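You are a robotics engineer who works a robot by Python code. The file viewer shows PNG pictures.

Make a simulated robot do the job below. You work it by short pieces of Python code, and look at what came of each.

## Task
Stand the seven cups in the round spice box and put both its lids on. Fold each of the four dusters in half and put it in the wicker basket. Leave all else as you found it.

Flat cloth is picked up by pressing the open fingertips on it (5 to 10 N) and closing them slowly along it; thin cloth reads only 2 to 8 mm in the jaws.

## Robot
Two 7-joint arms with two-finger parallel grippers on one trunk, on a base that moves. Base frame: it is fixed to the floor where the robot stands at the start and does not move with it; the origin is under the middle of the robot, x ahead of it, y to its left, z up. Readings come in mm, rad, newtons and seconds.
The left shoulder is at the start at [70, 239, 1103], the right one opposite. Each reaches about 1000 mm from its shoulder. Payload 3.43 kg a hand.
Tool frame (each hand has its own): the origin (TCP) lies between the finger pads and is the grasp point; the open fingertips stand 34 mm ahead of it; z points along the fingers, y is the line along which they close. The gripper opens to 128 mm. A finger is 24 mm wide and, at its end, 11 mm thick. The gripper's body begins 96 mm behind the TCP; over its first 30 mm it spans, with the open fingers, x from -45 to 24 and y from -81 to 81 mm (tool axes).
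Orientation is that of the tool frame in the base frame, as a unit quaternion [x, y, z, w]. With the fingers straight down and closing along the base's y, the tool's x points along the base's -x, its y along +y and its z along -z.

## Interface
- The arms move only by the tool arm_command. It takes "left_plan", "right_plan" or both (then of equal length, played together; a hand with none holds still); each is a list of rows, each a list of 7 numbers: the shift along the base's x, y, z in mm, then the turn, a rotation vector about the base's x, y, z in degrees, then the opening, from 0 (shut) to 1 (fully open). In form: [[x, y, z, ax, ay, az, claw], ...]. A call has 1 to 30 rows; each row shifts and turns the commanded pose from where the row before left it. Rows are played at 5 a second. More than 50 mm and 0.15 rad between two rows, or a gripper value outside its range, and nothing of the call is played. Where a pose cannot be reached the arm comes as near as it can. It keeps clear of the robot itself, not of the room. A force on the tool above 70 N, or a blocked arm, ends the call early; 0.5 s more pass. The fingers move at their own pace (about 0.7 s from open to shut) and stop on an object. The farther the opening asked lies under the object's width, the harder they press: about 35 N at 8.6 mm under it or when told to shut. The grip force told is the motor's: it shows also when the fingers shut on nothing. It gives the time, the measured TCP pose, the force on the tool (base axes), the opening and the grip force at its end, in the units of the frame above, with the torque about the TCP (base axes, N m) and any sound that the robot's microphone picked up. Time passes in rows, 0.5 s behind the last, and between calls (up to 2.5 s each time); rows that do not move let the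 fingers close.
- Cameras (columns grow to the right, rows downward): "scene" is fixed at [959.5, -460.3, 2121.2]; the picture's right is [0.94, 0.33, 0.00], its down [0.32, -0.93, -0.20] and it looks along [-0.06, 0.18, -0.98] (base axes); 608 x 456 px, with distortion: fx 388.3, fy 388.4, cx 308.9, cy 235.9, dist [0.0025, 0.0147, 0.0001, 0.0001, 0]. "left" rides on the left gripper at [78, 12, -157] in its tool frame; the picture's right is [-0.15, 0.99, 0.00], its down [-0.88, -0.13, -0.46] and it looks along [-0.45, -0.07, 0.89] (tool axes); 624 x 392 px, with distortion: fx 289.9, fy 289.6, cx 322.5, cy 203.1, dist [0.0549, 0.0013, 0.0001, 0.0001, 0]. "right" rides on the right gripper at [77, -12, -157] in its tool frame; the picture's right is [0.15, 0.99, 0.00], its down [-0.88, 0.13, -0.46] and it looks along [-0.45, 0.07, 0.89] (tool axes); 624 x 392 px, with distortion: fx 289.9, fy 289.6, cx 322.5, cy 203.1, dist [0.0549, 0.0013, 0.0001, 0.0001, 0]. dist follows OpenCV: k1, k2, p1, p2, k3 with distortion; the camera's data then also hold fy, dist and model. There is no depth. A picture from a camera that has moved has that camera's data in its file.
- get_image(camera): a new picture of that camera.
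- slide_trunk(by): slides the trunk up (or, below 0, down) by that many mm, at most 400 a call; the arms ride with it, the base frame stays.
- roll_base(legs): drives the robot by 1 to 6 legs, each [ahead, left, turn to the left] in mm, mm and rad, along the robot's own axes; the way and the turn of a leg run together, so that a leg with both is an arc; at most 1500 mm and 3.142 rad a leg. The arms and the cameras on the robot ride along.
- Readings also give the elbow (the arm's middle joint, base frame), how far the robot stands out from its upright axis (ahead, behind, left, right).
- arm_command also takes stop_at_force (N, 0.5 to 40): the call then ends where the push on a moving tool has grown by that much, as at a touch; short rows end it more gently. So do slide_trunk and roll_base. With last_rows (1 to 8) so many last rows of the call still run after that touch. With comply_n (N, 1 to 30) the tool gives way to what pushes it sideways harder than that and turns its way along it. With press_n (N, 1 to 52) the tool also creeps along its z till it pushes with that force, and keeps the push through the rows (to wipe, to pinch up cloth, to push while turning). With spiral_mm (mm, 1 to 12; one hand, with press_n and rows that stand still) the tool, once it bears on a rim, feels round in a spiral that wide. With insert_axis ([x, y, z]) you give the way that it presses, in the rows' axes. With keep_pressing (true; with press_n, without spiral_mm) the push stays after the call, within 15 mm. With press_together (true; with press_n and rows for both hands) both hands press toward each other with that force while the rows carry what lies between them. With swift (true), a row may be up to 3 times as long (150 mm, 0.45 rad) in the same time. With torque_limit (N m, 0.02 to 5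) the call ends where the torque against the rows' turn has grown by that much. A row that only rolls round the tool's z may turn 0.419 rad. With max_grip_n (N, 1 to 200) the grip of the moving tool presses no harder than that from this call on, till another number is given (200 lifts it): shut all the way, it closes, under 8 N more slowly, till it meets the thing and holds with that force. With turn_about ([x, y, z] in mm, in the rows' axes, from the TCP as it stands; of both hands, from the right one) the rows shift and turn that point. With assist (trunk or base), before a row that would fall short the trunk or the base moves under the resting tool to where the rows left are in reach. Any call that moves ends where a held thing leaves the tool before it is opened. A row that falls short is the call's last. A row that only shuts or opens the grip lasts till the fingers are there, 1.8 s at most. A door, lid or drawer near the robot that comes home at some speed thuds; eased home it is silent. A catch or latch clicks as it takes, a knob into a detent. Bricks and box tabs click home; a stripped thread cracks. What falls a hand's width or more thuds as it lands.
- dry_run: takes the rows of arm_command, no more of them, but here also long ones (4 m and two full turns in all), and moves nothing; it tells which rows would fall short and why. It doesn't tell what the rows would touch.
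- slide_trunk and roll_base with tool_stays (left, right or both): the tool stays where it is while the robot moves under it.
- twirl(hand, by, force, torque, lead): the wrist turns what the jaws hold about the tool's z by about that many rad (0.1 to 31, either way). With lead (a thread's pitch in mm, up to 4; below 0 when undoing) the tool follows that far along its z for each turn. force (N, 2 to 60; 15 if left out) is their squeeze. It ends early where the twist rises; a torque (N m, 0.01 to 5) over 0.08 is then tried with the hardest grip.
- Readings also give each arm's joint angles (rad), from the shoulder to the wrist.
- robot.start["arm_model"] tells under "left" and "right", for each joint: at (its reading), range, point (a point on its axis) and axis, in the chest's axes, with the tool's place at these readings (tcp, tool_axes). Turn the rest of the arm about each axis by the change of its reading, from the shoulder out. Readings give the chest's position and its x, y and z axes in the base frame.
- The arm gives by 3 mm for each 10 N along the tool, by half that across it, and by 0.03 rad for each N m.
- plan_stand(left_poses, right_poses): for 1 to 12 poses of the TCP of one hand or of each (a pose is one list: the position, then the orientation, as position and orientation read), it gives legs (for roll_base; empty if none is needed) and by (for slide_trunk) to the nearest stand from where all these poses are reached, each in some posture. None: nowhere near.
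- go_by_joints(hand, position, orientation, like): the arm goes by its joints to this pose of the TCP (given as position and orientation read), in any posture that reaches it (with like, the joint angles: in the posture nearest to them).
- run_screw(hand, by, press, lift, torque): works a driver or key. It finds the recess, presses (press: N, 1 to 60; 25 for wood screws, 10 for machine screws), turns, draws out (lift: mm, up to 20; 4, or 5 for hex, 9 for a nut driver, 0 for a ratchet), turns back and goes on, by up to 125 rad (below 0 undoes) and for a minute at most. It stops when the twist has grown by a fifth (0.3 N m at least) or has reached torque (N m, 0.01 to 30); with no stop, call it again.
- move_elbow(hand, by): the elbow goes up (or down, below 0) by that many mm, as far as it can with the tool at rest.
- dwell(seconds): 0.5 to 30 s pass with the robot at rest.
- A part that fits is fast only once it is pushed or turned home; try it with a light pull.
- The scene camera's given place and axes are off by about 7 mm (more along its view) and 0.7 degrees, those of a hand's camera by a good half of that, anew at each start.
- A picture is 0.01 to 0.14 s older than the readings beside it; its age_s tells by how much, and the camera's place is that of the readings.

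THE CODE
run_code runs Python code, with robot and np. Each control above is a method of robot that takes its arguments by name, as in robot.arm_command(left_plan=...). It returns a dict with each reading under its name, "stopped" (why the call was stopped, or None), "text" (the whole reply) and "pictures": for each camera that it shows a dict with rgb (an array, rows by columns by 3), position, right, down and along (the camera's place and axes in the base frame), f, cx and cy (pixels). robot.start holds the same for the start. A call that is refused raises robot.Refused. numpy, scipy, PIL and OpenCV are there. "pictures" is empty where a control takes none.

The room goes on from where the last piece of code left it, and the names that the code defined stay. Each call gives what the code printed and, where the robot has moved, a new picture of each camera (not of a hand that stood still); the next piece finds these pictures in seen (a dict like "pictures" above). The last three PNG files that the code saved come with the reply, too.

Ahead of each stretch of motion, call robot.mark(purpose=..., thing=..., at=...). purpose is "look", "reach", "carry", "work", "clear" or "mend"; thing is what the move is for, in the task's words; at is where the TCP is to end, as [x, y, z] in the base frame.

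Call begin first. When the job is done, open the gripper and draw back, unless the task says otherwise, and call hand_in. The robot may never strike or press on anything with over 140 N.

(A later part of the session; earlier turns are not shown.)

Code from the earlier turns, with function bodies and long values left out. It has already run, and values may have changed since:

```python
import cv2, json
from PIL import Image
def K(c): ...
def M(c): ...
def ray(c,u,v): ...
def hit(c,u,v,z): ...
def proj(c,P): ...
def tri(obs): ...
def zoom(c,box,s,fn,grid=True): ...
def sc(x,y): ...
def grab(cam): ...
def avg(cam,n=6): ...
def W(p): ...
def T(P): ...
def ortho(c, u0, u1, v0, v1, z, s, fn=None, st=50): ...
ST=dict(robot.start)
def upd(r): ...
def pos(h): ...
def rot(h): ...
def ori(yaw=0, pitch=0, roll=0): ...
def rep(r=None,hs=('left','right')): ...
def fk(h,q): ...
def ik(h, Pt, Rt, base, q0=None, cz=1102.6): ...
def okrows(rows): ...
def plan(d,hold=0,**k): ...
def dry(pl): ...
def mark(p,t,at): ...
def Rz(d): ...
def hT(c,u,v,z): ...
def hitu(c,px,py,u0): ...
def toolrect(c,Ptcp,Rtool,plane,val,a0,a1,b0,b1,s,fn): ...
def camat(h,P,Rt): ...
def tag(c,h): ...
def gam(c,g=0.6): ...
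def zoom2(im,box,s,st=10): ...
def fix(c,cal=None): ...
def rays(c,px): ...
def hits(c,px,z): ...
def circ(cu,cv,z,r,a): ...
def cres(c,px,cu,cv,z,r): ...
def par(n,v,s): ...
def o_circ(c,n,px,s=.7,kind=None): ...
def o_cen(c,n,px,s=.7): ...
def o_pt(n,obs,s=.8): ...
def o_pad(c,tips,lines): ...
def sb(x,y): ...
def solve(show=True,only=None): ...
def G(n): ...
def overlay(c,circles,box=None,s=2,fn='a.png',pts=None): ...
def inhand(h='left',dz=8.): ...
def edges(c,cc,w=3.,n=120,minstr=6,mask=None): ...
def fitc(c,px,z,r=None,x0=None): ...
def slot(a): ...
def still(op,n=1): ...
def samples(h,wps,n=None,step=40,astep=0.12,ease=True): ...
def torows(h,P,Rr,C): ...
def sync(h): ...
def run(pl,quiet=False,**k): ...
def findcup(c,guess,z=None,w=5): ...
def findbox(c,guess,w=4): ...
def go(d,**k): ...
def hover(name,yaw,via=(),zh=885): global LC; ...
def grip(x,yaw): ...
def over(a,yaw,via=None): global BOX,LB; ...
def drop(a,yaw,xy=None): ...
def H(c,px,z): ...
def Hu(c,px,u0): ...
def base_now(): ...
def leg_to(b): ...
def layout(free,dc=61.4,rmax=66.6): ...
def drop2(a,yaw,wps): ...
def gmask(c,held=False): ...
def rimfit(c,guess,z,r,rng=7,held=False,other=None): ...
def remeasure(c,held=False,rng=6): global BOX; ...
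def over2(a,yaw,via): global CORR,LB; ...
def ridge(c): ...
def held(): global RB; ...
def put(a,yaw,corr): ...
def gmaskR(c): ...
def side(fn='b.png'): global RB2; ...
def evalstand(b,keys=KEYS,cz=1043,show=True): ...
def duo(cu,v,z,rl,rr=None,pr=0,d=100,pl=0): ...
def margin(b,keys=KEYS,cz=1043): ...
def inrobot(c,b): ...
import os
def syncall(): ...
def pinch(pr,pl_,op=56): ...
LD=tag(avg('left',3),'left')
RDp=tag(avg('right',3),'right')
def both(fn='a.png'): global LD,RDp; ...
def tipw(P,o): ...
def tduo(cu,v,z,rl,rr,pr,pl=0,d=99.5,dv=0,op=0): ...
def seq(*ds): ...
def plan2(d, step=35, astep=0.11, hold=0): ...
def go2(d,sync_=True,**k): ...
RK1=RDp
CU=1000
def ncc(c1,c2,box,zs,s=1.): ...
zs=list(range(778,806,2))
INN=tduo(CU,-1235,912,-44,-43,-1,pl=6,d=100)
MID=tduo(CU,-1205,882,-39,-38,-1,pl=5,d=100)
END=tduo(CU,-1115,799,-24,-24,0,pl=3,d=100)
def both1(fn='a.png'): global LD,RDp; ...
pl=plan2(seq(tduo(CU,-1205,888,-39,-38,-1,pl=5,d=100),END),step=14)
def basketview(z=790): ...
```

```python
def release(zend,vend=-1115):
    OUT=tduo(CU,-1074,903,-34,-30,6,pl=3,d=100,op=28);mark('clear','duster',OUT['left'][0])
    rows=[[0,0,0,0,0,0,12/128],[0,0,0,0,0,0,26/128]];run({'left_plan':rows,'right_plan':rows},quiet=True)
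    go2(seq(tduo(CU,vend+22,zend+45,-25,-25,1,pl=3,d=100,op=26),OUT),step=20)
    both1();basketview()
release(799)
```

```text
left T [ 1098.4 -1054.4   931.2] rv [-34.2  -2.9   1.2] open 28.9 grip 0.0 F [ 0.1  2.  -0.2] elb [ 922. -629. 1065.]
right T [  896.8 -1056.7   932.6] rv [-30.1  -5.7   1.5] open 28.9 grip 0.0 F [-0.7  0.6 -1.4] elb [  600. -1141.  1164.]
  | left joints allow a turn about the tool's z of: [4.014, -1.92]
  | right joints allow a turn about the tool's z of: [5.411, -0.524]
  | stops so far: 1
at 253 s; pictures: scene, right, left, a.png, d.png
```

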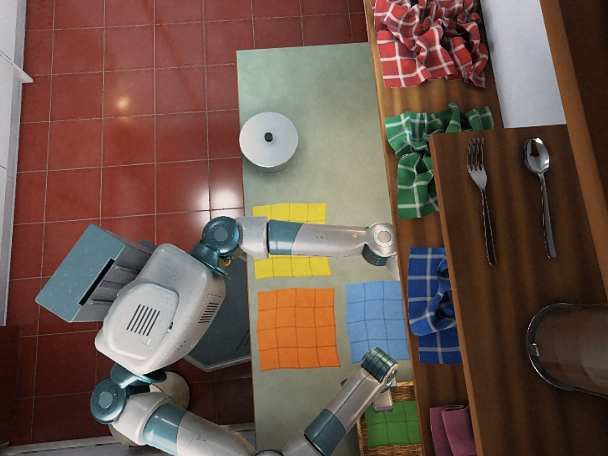

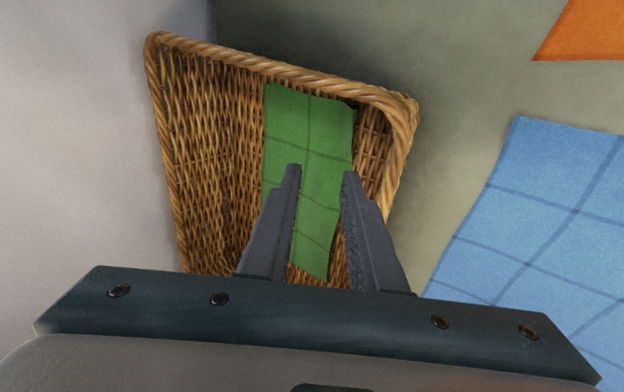

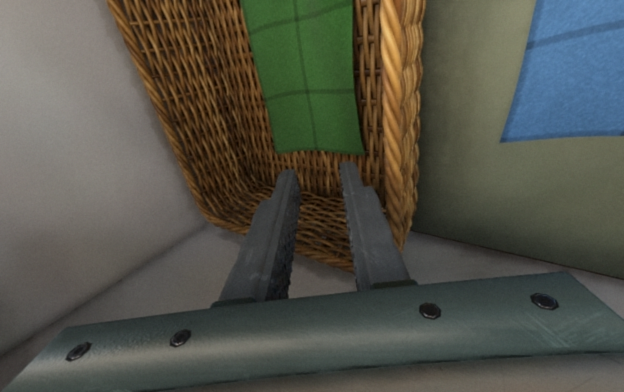

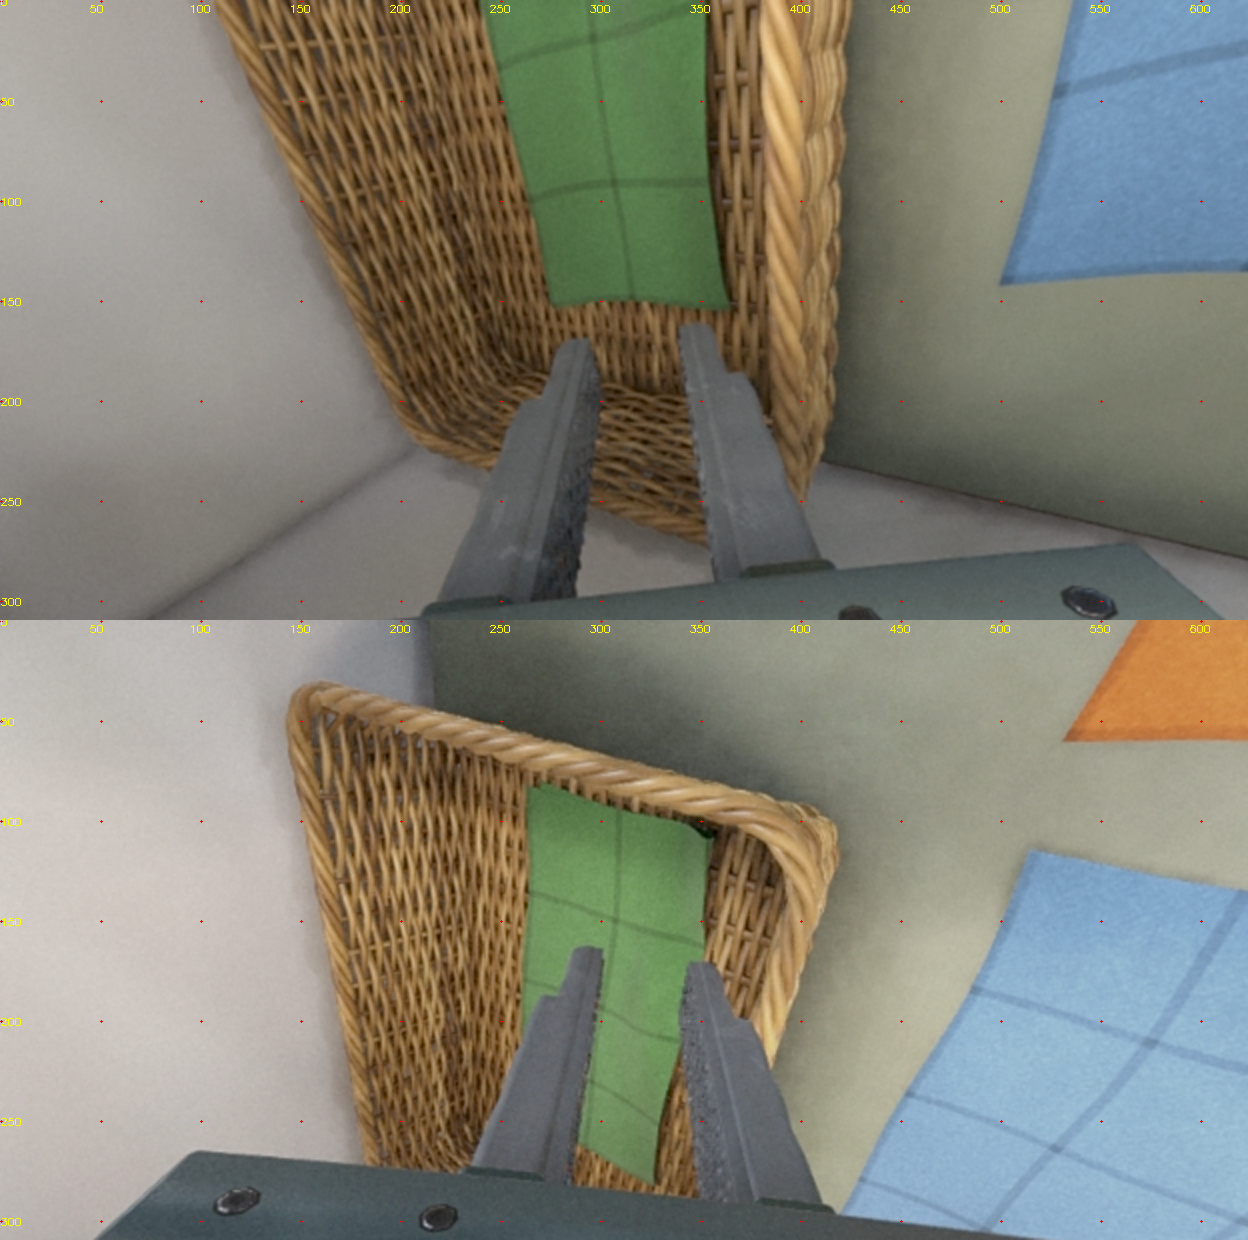

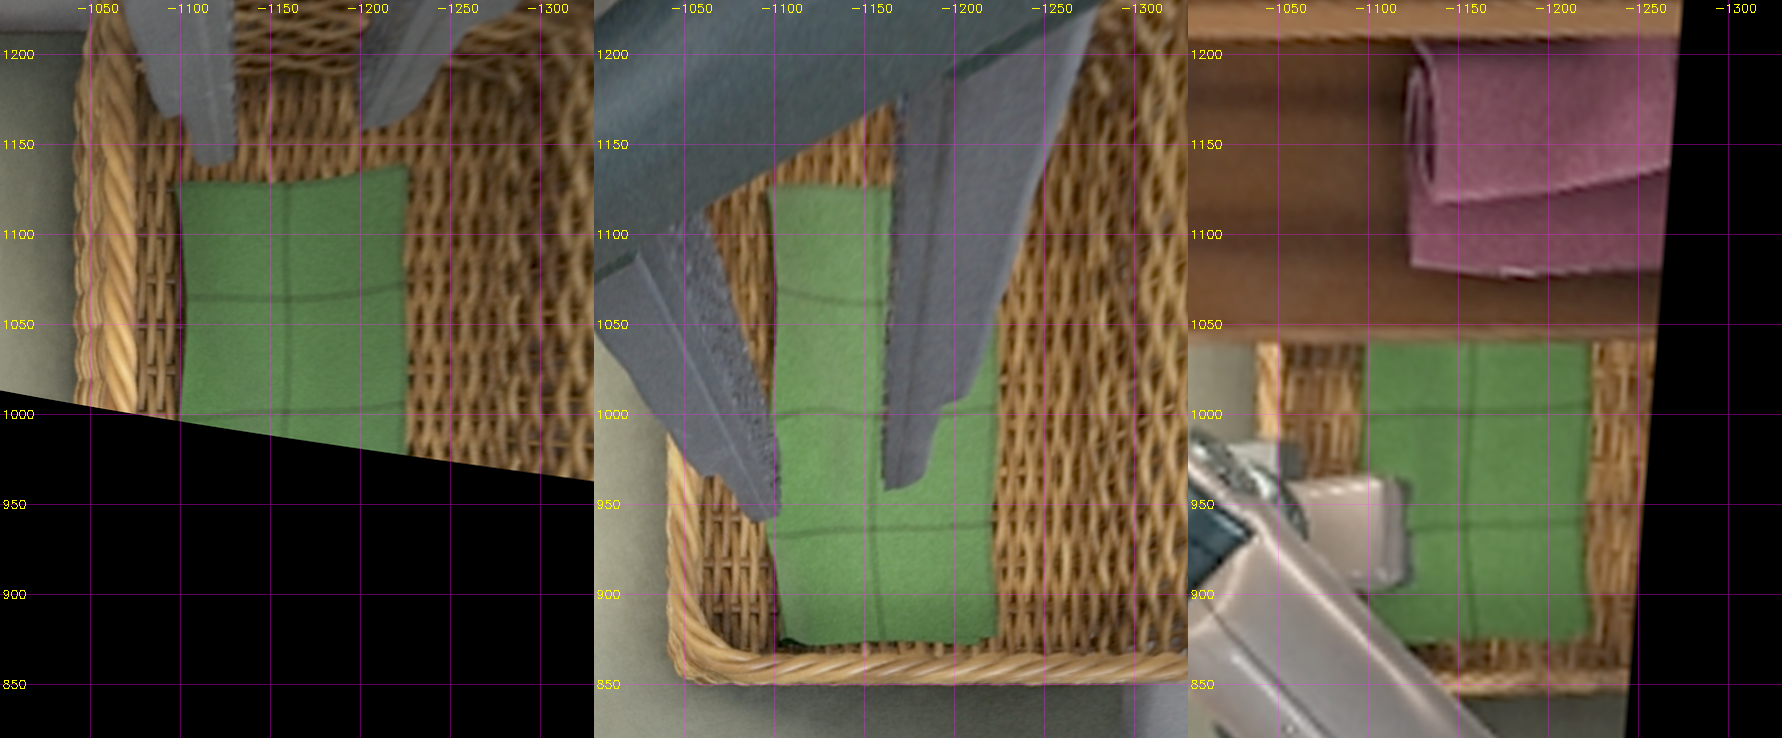

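```python
def leave(extra):
    return seq(tduo(CU-3,-1030,924,-41,-25,12,pl=2,d=100,op=36),*extra)
mark('reach','blue duster',(1073,-845.5,815))
r=go2(leave([tduo(985,-945,900,-31,-12,9,d=100,op=50),tduo(975,-865,855,-10,-2,2,d=100,dv=3,op=56),tduo(973,-842.5,816,0,0,0,d=100,dv=3,op=56)]),step=32)
def clothview(u0,u1,v0,v1):
    global LD,RDp
    LD=tag(avg('left',2),'left');RDp=tag(avg('right',2),'right')
    ortho(fix(LD),u0,u1,v0,v1,780.5,2,'x1.png');ortho(fix(RDp),u0,u1,v0,v1,780.5,2,'x2.png')
    Image.fromarray(np.hstack([np.array(Image.open(f)) for f in('x1.png','x2.png')])).save('d.png');[os.remove(f) for f in('x1.png','x2.png')]
clothview(810,1150,-1010,-680)
```

```text
left T [1072.6 -845.2  850.2] rv [ 0.   0.  -0.3] open 54.1 grip 0.0 F [-0.4  0.1 -0.1] elb [ 923. -539. 1069.]
right T [ 872.4 -839.6  850. ] rv [-0.2 -0.2  0.1] open 55.5 grip 0.0 F [-0.4 -0.6 -0.1] elb [  634. -1083.  1082.]
  | left joints allow a turn about the tool's z of: [4.189, -1.745]
  | right joints allow a turn about the tool's z of: [5.236, -0.698]
  | stops so far: 1
at 256 s; pictures: scene, right, left, d.png
```

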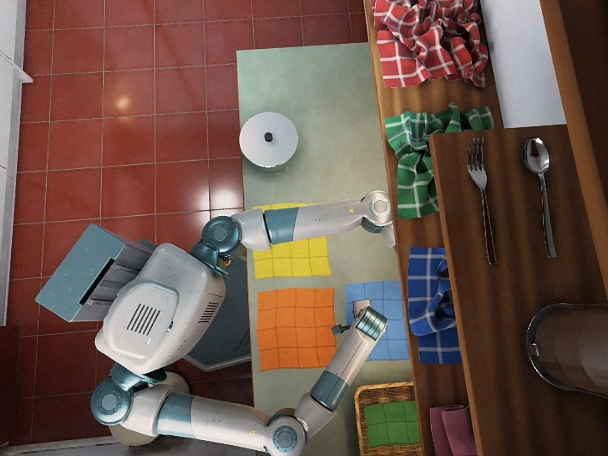

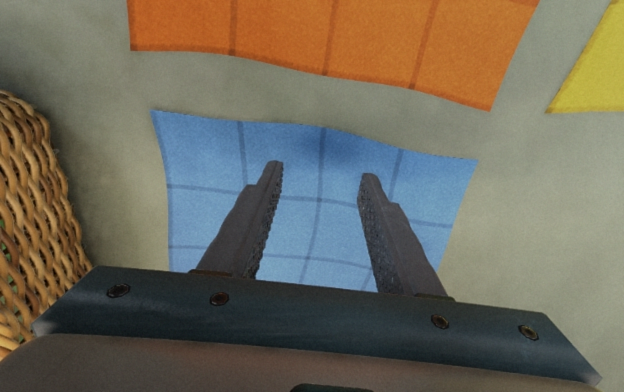

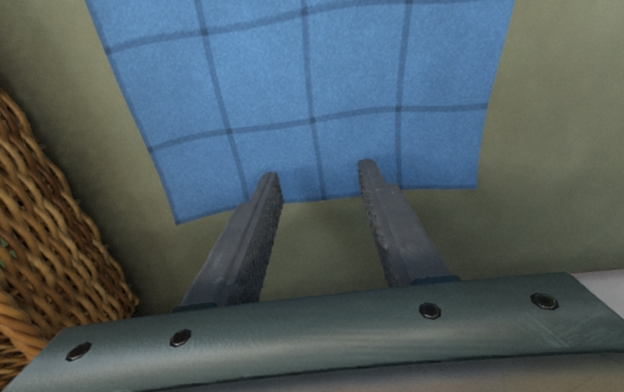

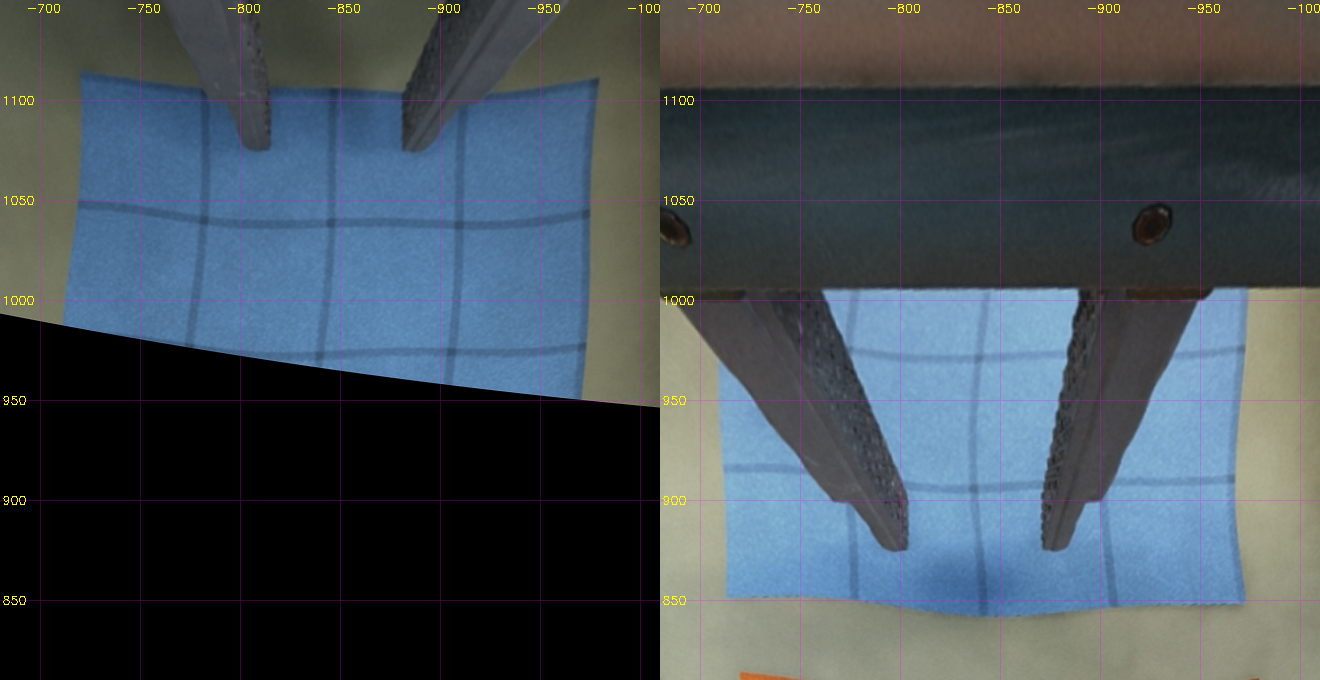

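```python
mark('work','blue duster',(1073,-846,815))
r=pinch((873,-839.5),(1073,-846))
if 1.2<ST['left_opening']<8 and 1.2<ST['right_opening']<8:
    both('b.png')
    r=go2(seq(tduo(973,-842.7,835,0,0,0,dv=3.2,d=100),tduo(973,-846,869,-15,-2,4,dv=3.2),tduo(975,-856,899,-31,-5,9,dv=3),tduo(980,-890,928,-43,-8,13,pl=2,dv=2)),step=18)
    both1()
```

```text
left T [1072.9 -847.1  815. ] rv [-0.2 -0.2  0.2] open 1.9 grip 35.4 F [-0.8  0.1  5.8] elb [ 923. -539. 1055.]
right T [ 873.2 -839.4  815.1] rv [ 0.   0.  -0.2] open 2.1 grip 34.8 F [ 1.6 -0.6  7.6] elb [  634. -1082.  1061.]
  | left joints allow a turn about the tool's z of: [4.189, -1.745]
  | right joints allow a turn about the tool's z of: [5.236, -0.698]
  | stops so far: 1
left T [1078.7 -867.8  949. ] rv [-42.6  -1.7   0.6] open 1.9 grip 35.0 F [0.1 2.8 0.3] elb [ 897. -425. 1048.]
right T [ 873.4 -883.9  957.3] rv [ -7.9 -12.9   1. ] open 2.1 grip 35.0 F [-0.1  0.6  0. ] elb [  609. -1119.  1162.]
  | left joints allow a turn about the tool's z of: [4.014, -1.92]
  | right joints allow a turn about the tool's z of: [5.236, -0.698]
  | stops so far: 1
at 266 s; pictures: scene, right, left, b.png, a.png
```

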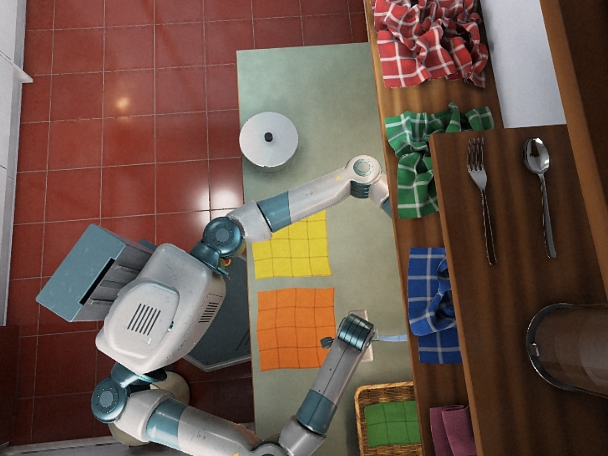

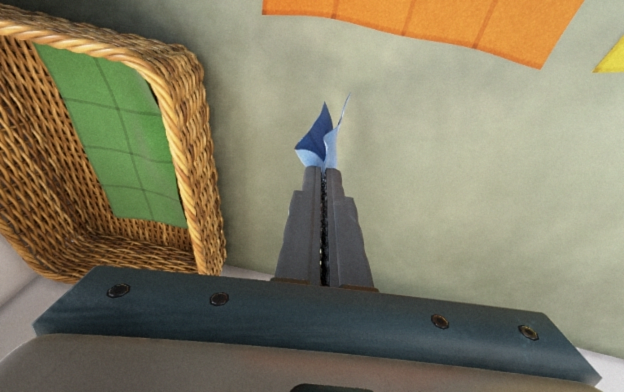

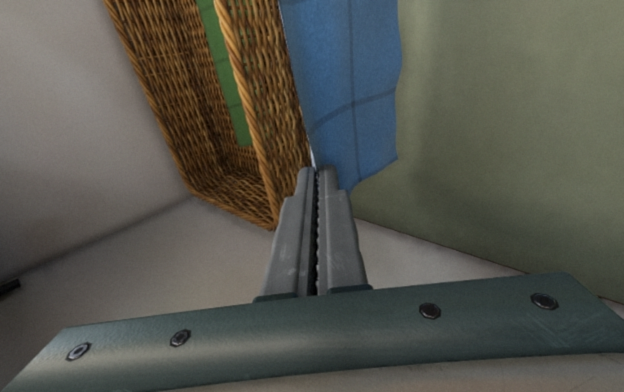

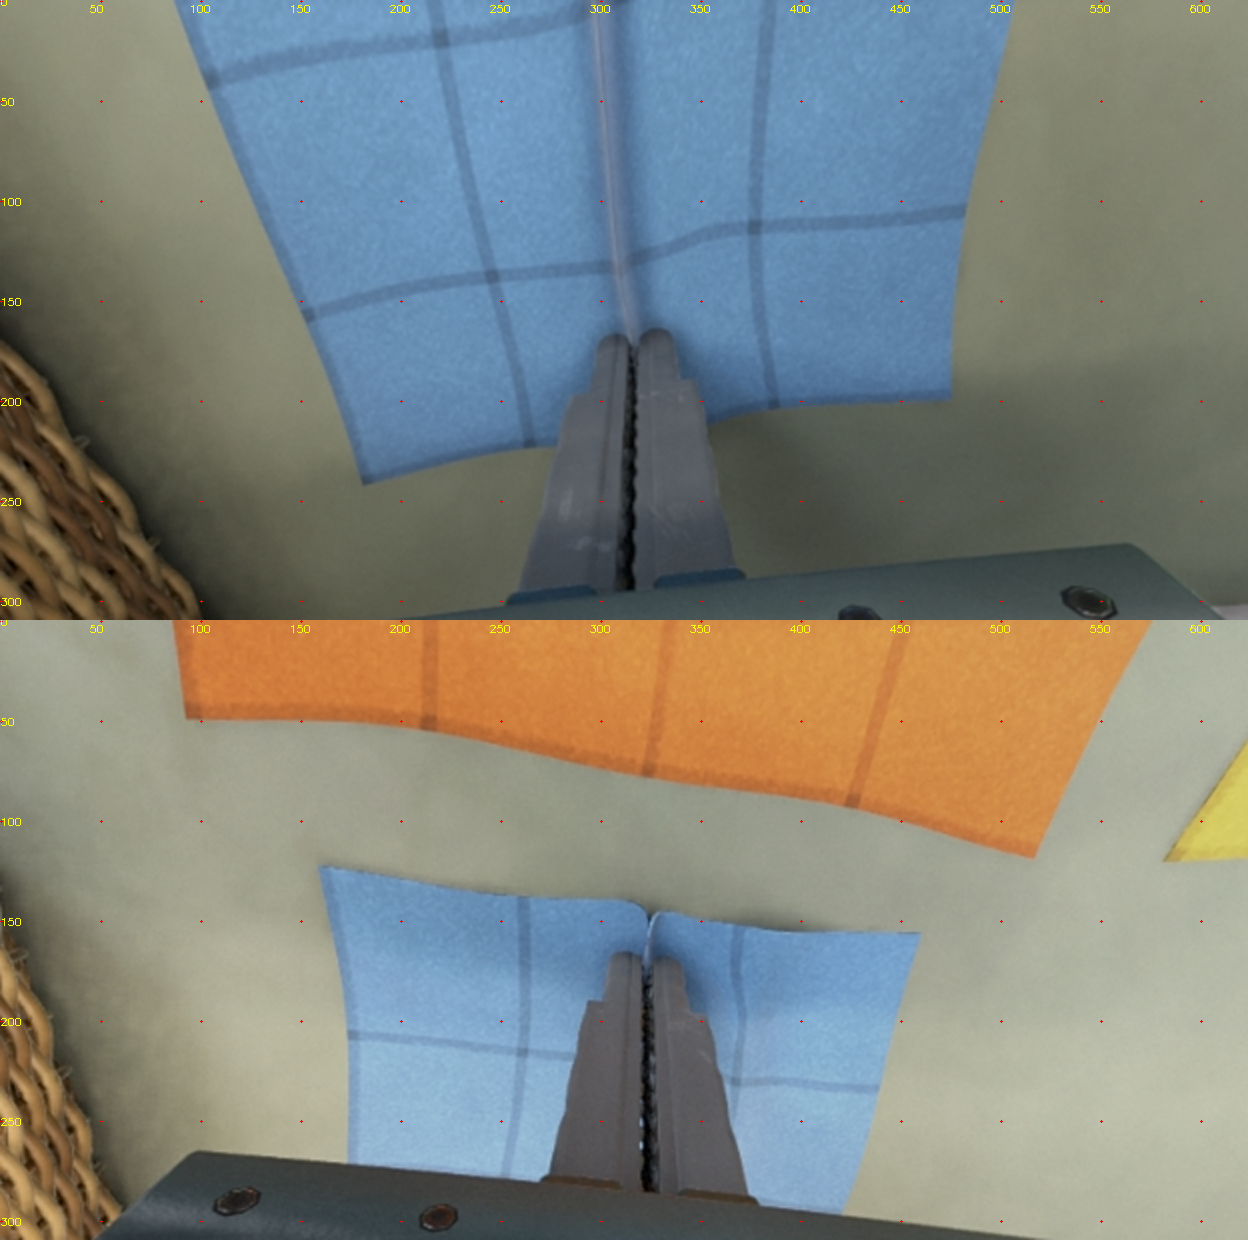

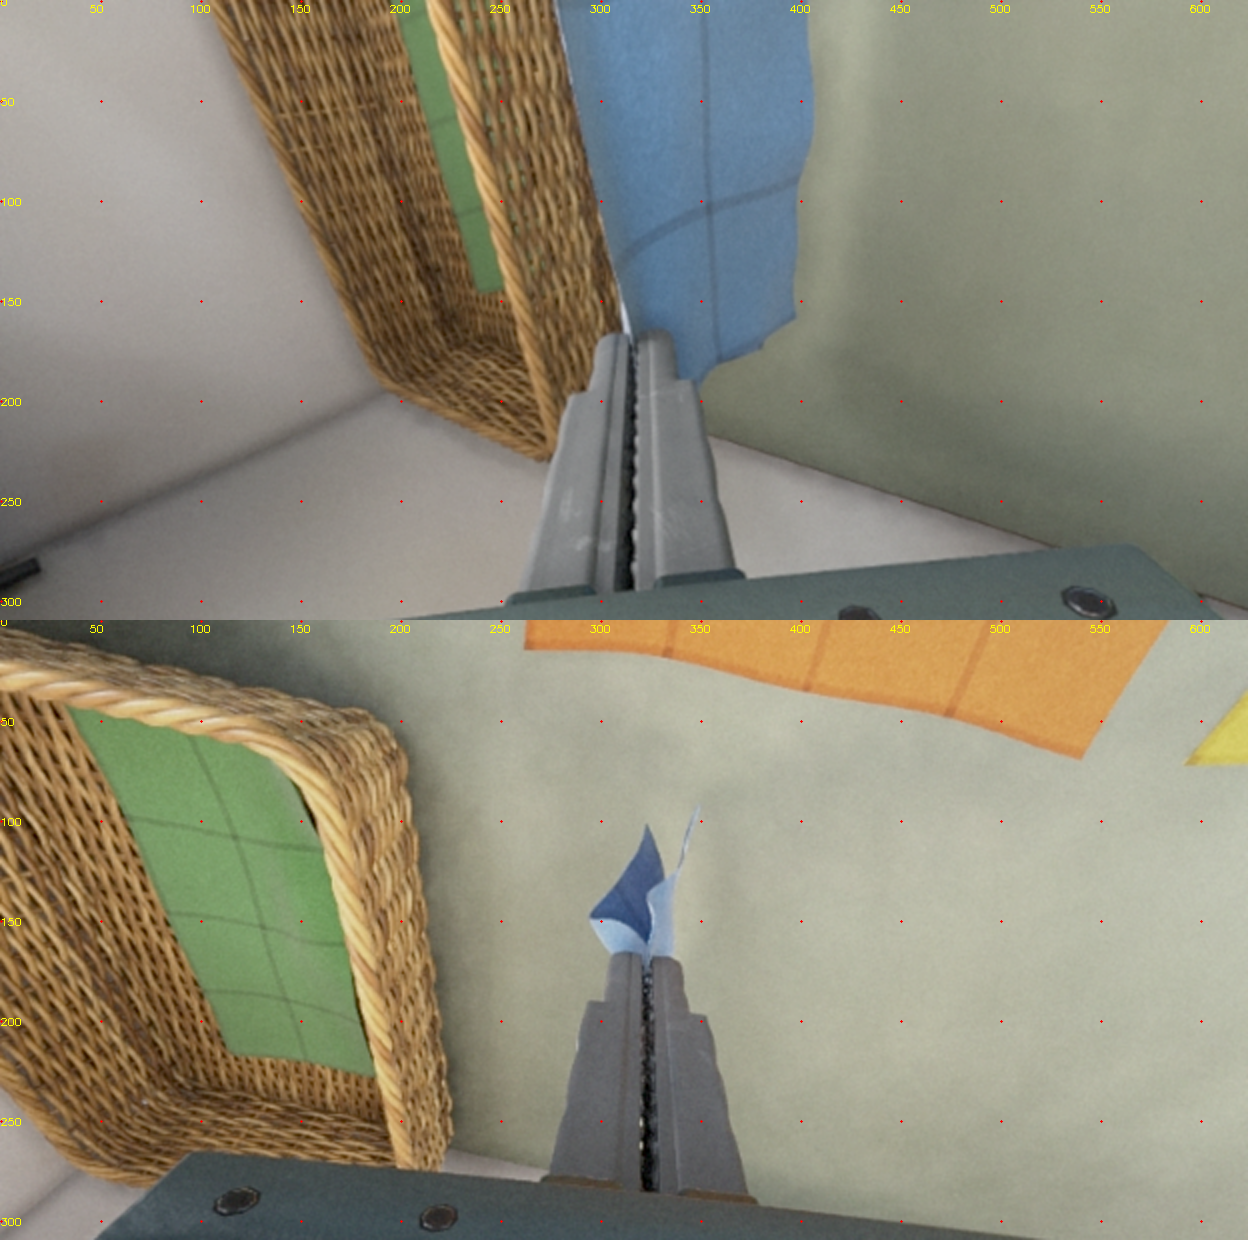

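```python
CU=1003
def carry_in(zin,pre=()):
    END=tduo(CU,-1117,803,-24,-24,0,pl=3,d=100);mark('carry','duster',END['left'][0])
    go2(seq(*pre,tduo(CU,-1060,929,-43,-27,13,pl=5),tduo(CU,-1150,927,-44,-36,8,pl=6),tduo(CU,-1235,zin,-44,-43,-1,pl=6,d=100)),step=24)
    both1()
carry_in(918)
```

```text
left T [ 1099.2 -1212.5   942.1] rv [-43.9  -5.9   2.3] open 1.9 grip 34.7 F [-0.5  2.6  0.7] elb [ 881. -770. 1066.]
right T [  903.  -1211.4   942.5] rv [-42.8   0.7  -0.3] open 2.1 grip 35.1 F [ 0.1  1.5 -0.9] elb [  587. -1168.  1163.]
  | left joints allow a turn about the tool's z of: [4.014, -1.92]
  | right joints allow a turn about the tool's z of: [5.76, -0.175]
  | stops so far: 1
at 271 s; pictures: scene, right, left, a.png
```

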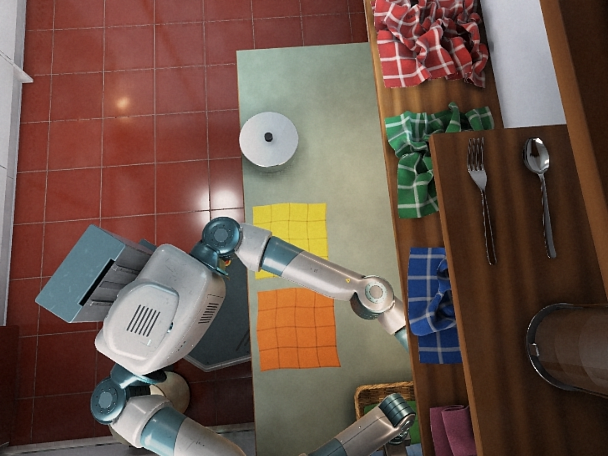

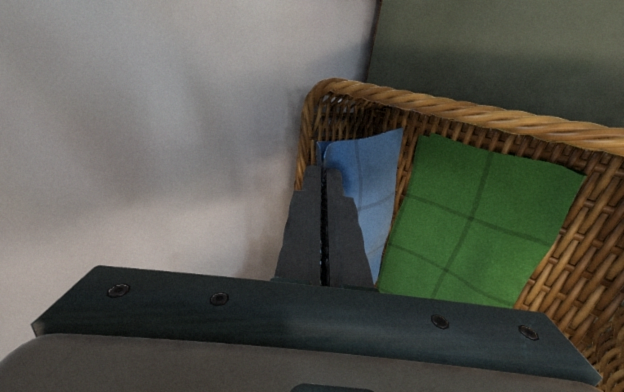

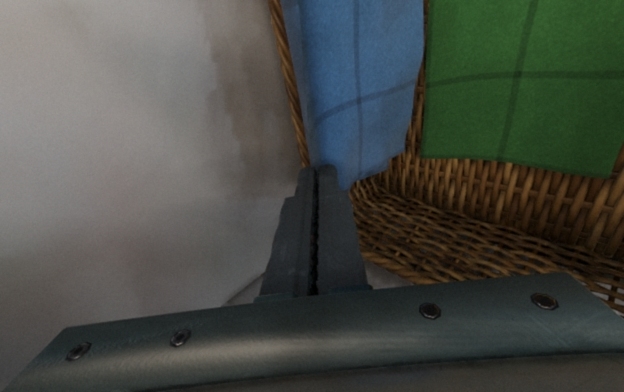

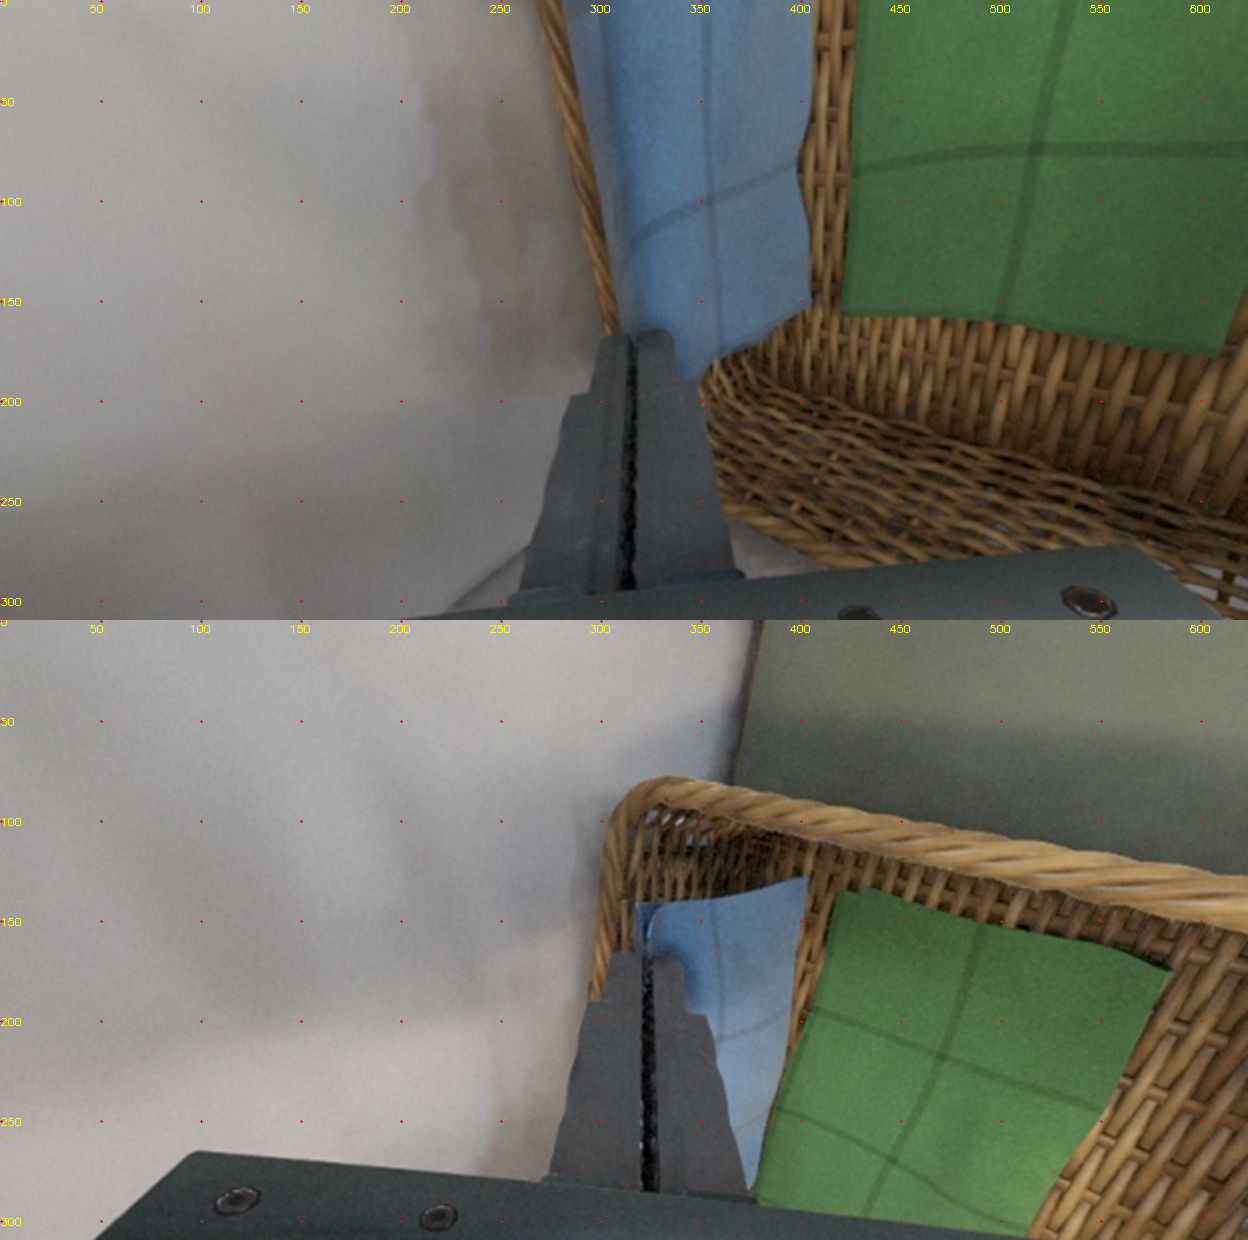

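```python
CU=1007
def lay(dz,vend=-1114):
    syncall();pl=plan2(seq(tduo(CU,vend-87,890+dz,-39,-38,-1,pl=5,d=100),tduo(CU,vend,799+dz,-24,-24,0,pl=3,d=100)),step=14)
    assert 'every row is in reach' in robot.dry_run(**pl)['text']
    r=run(pl,stop_at_force=8);both1();basketview(794);return r
r=lay(5)
```

```text
left T [ 1106.1 -1099.8   834.9] rv [-24.4  -2.6   0.7] open 1.9 grip 34.8 F [-1.   1.4  0.8] elb [ 902. -720. 1040.]
right T [  907.8 -1099.6   835.5] rv [-24.2   0.3  -0.1] open 2.1 grip 34.6 F [ 0.6  0.8 -0.8] elb [  606. -1155.  1099.]
  | left joints allow a turn about the tool's z of: [4.014, -1.92]
  | right joints allow a turn about the tool's z of: [5.76, -0.349]
  | stops so far: 1
at 280 s; pictures: scene, right, left, a.png, d.png
```

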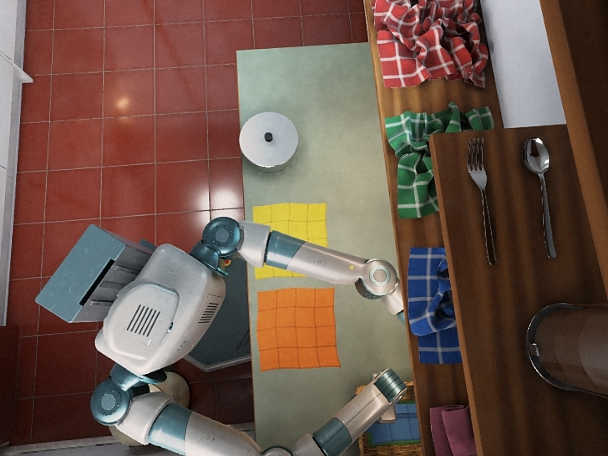

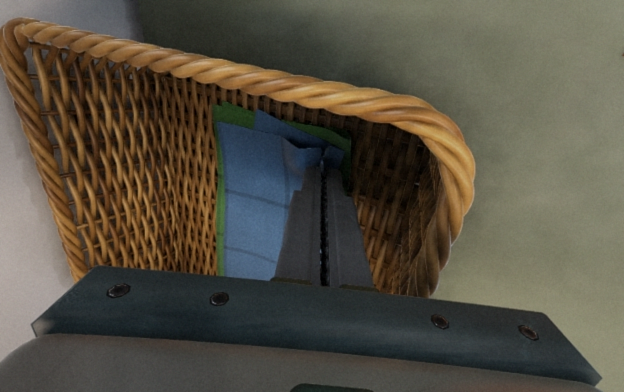

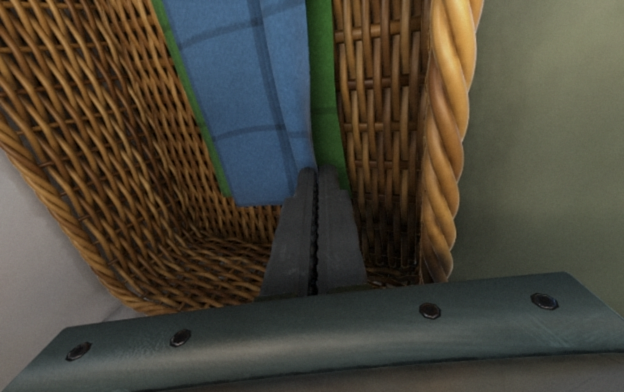

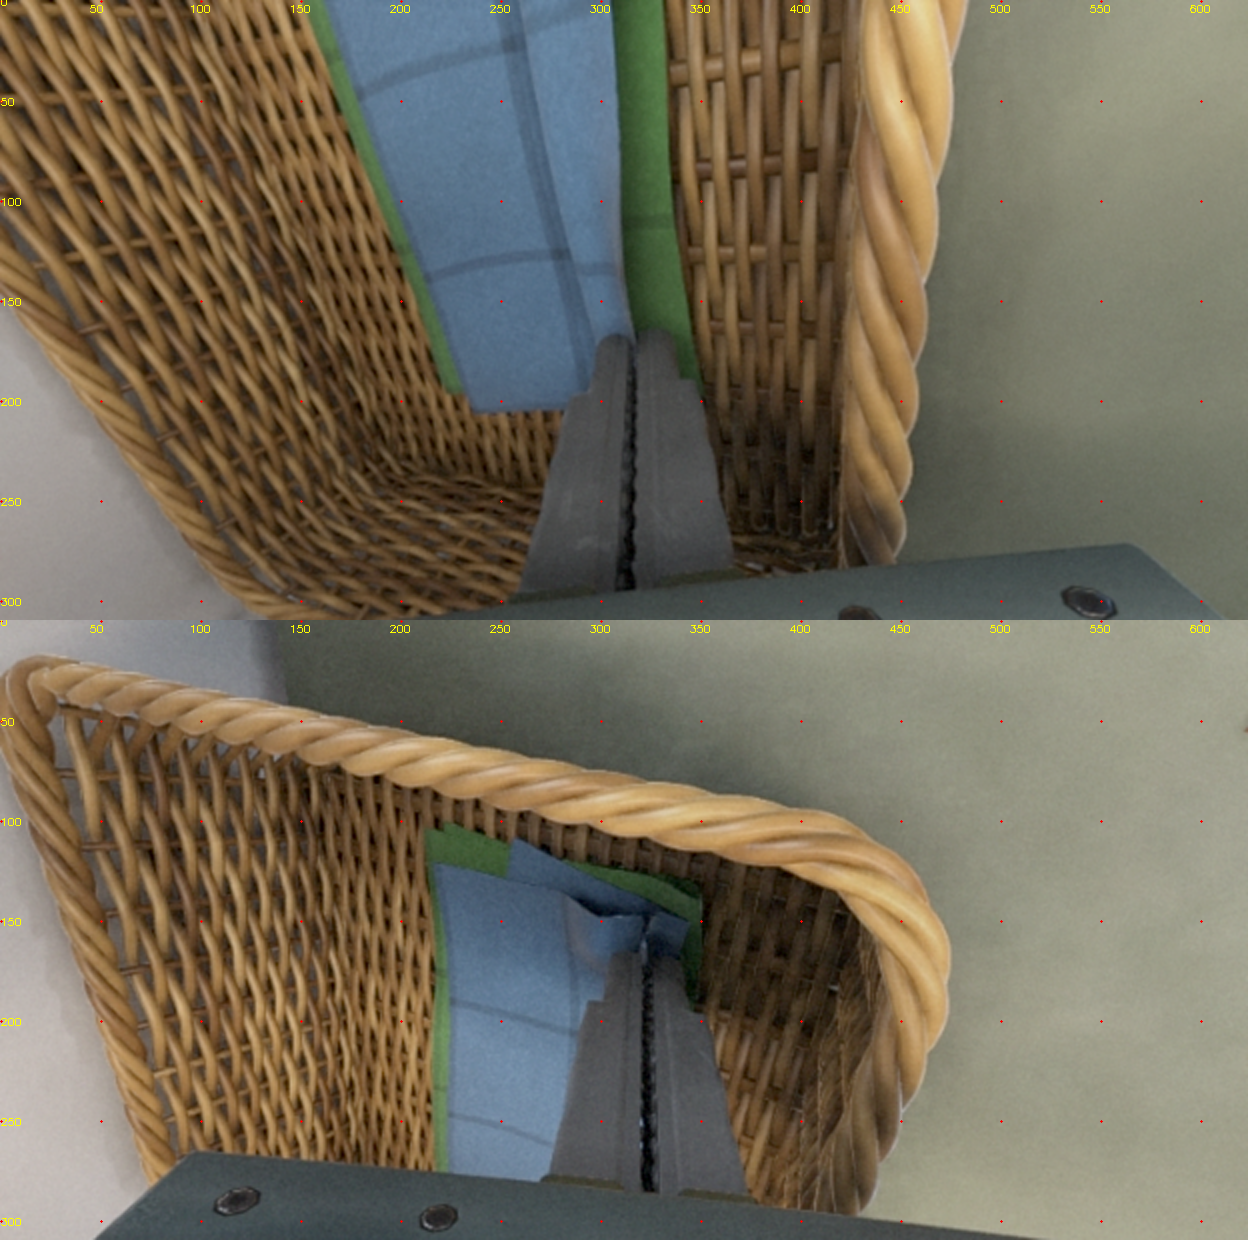

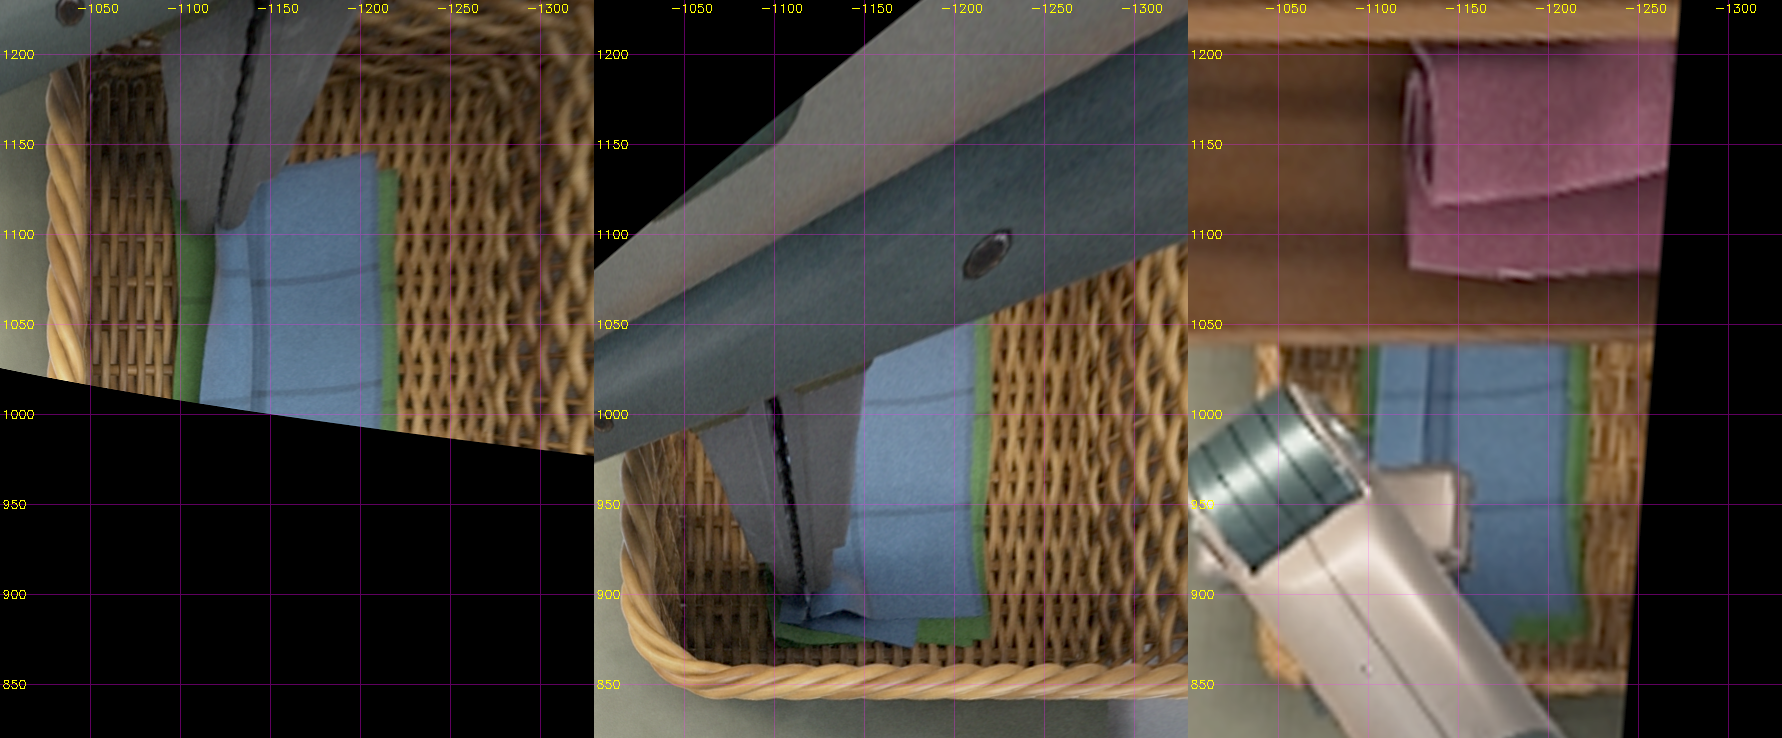

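```python
D2=tduo(CU,-1084,806,-9,-9,0,pl=3,d=100);mark('work','blue duster',D2['left'][0])
syncall();pl=plan2(seq(D2),step=8,astep=.05);print(robot.dry_run(**pl)['text'])
r=run(pl,stop_at_force=8);both1();basketview(794)
```

```text
every row is in reach
left T [ 1104.6 -1079.    839.2] rv [-8.9 -3.1  0. ] open 1.9 grip 35.4 F [-0.6  0.4  0.2] elb [ 878. -773. 1064.]
right T [  906.8 -1079.9   839.6] rv [-8.9  0.2  0. ] open 2.1 grip 35.4 F [ 0.3 -0.3 -0.7] elb [  594. -1179.  1088.]
  | left joints allow a turn about the tool's z of: [3.84, -1.92]
  | right joints allow a turn about the tool's z of: [5.585, -0.349]
  | stops so far: 1
at 283 s; pictures: scene, right, left, a.png, d.png
```

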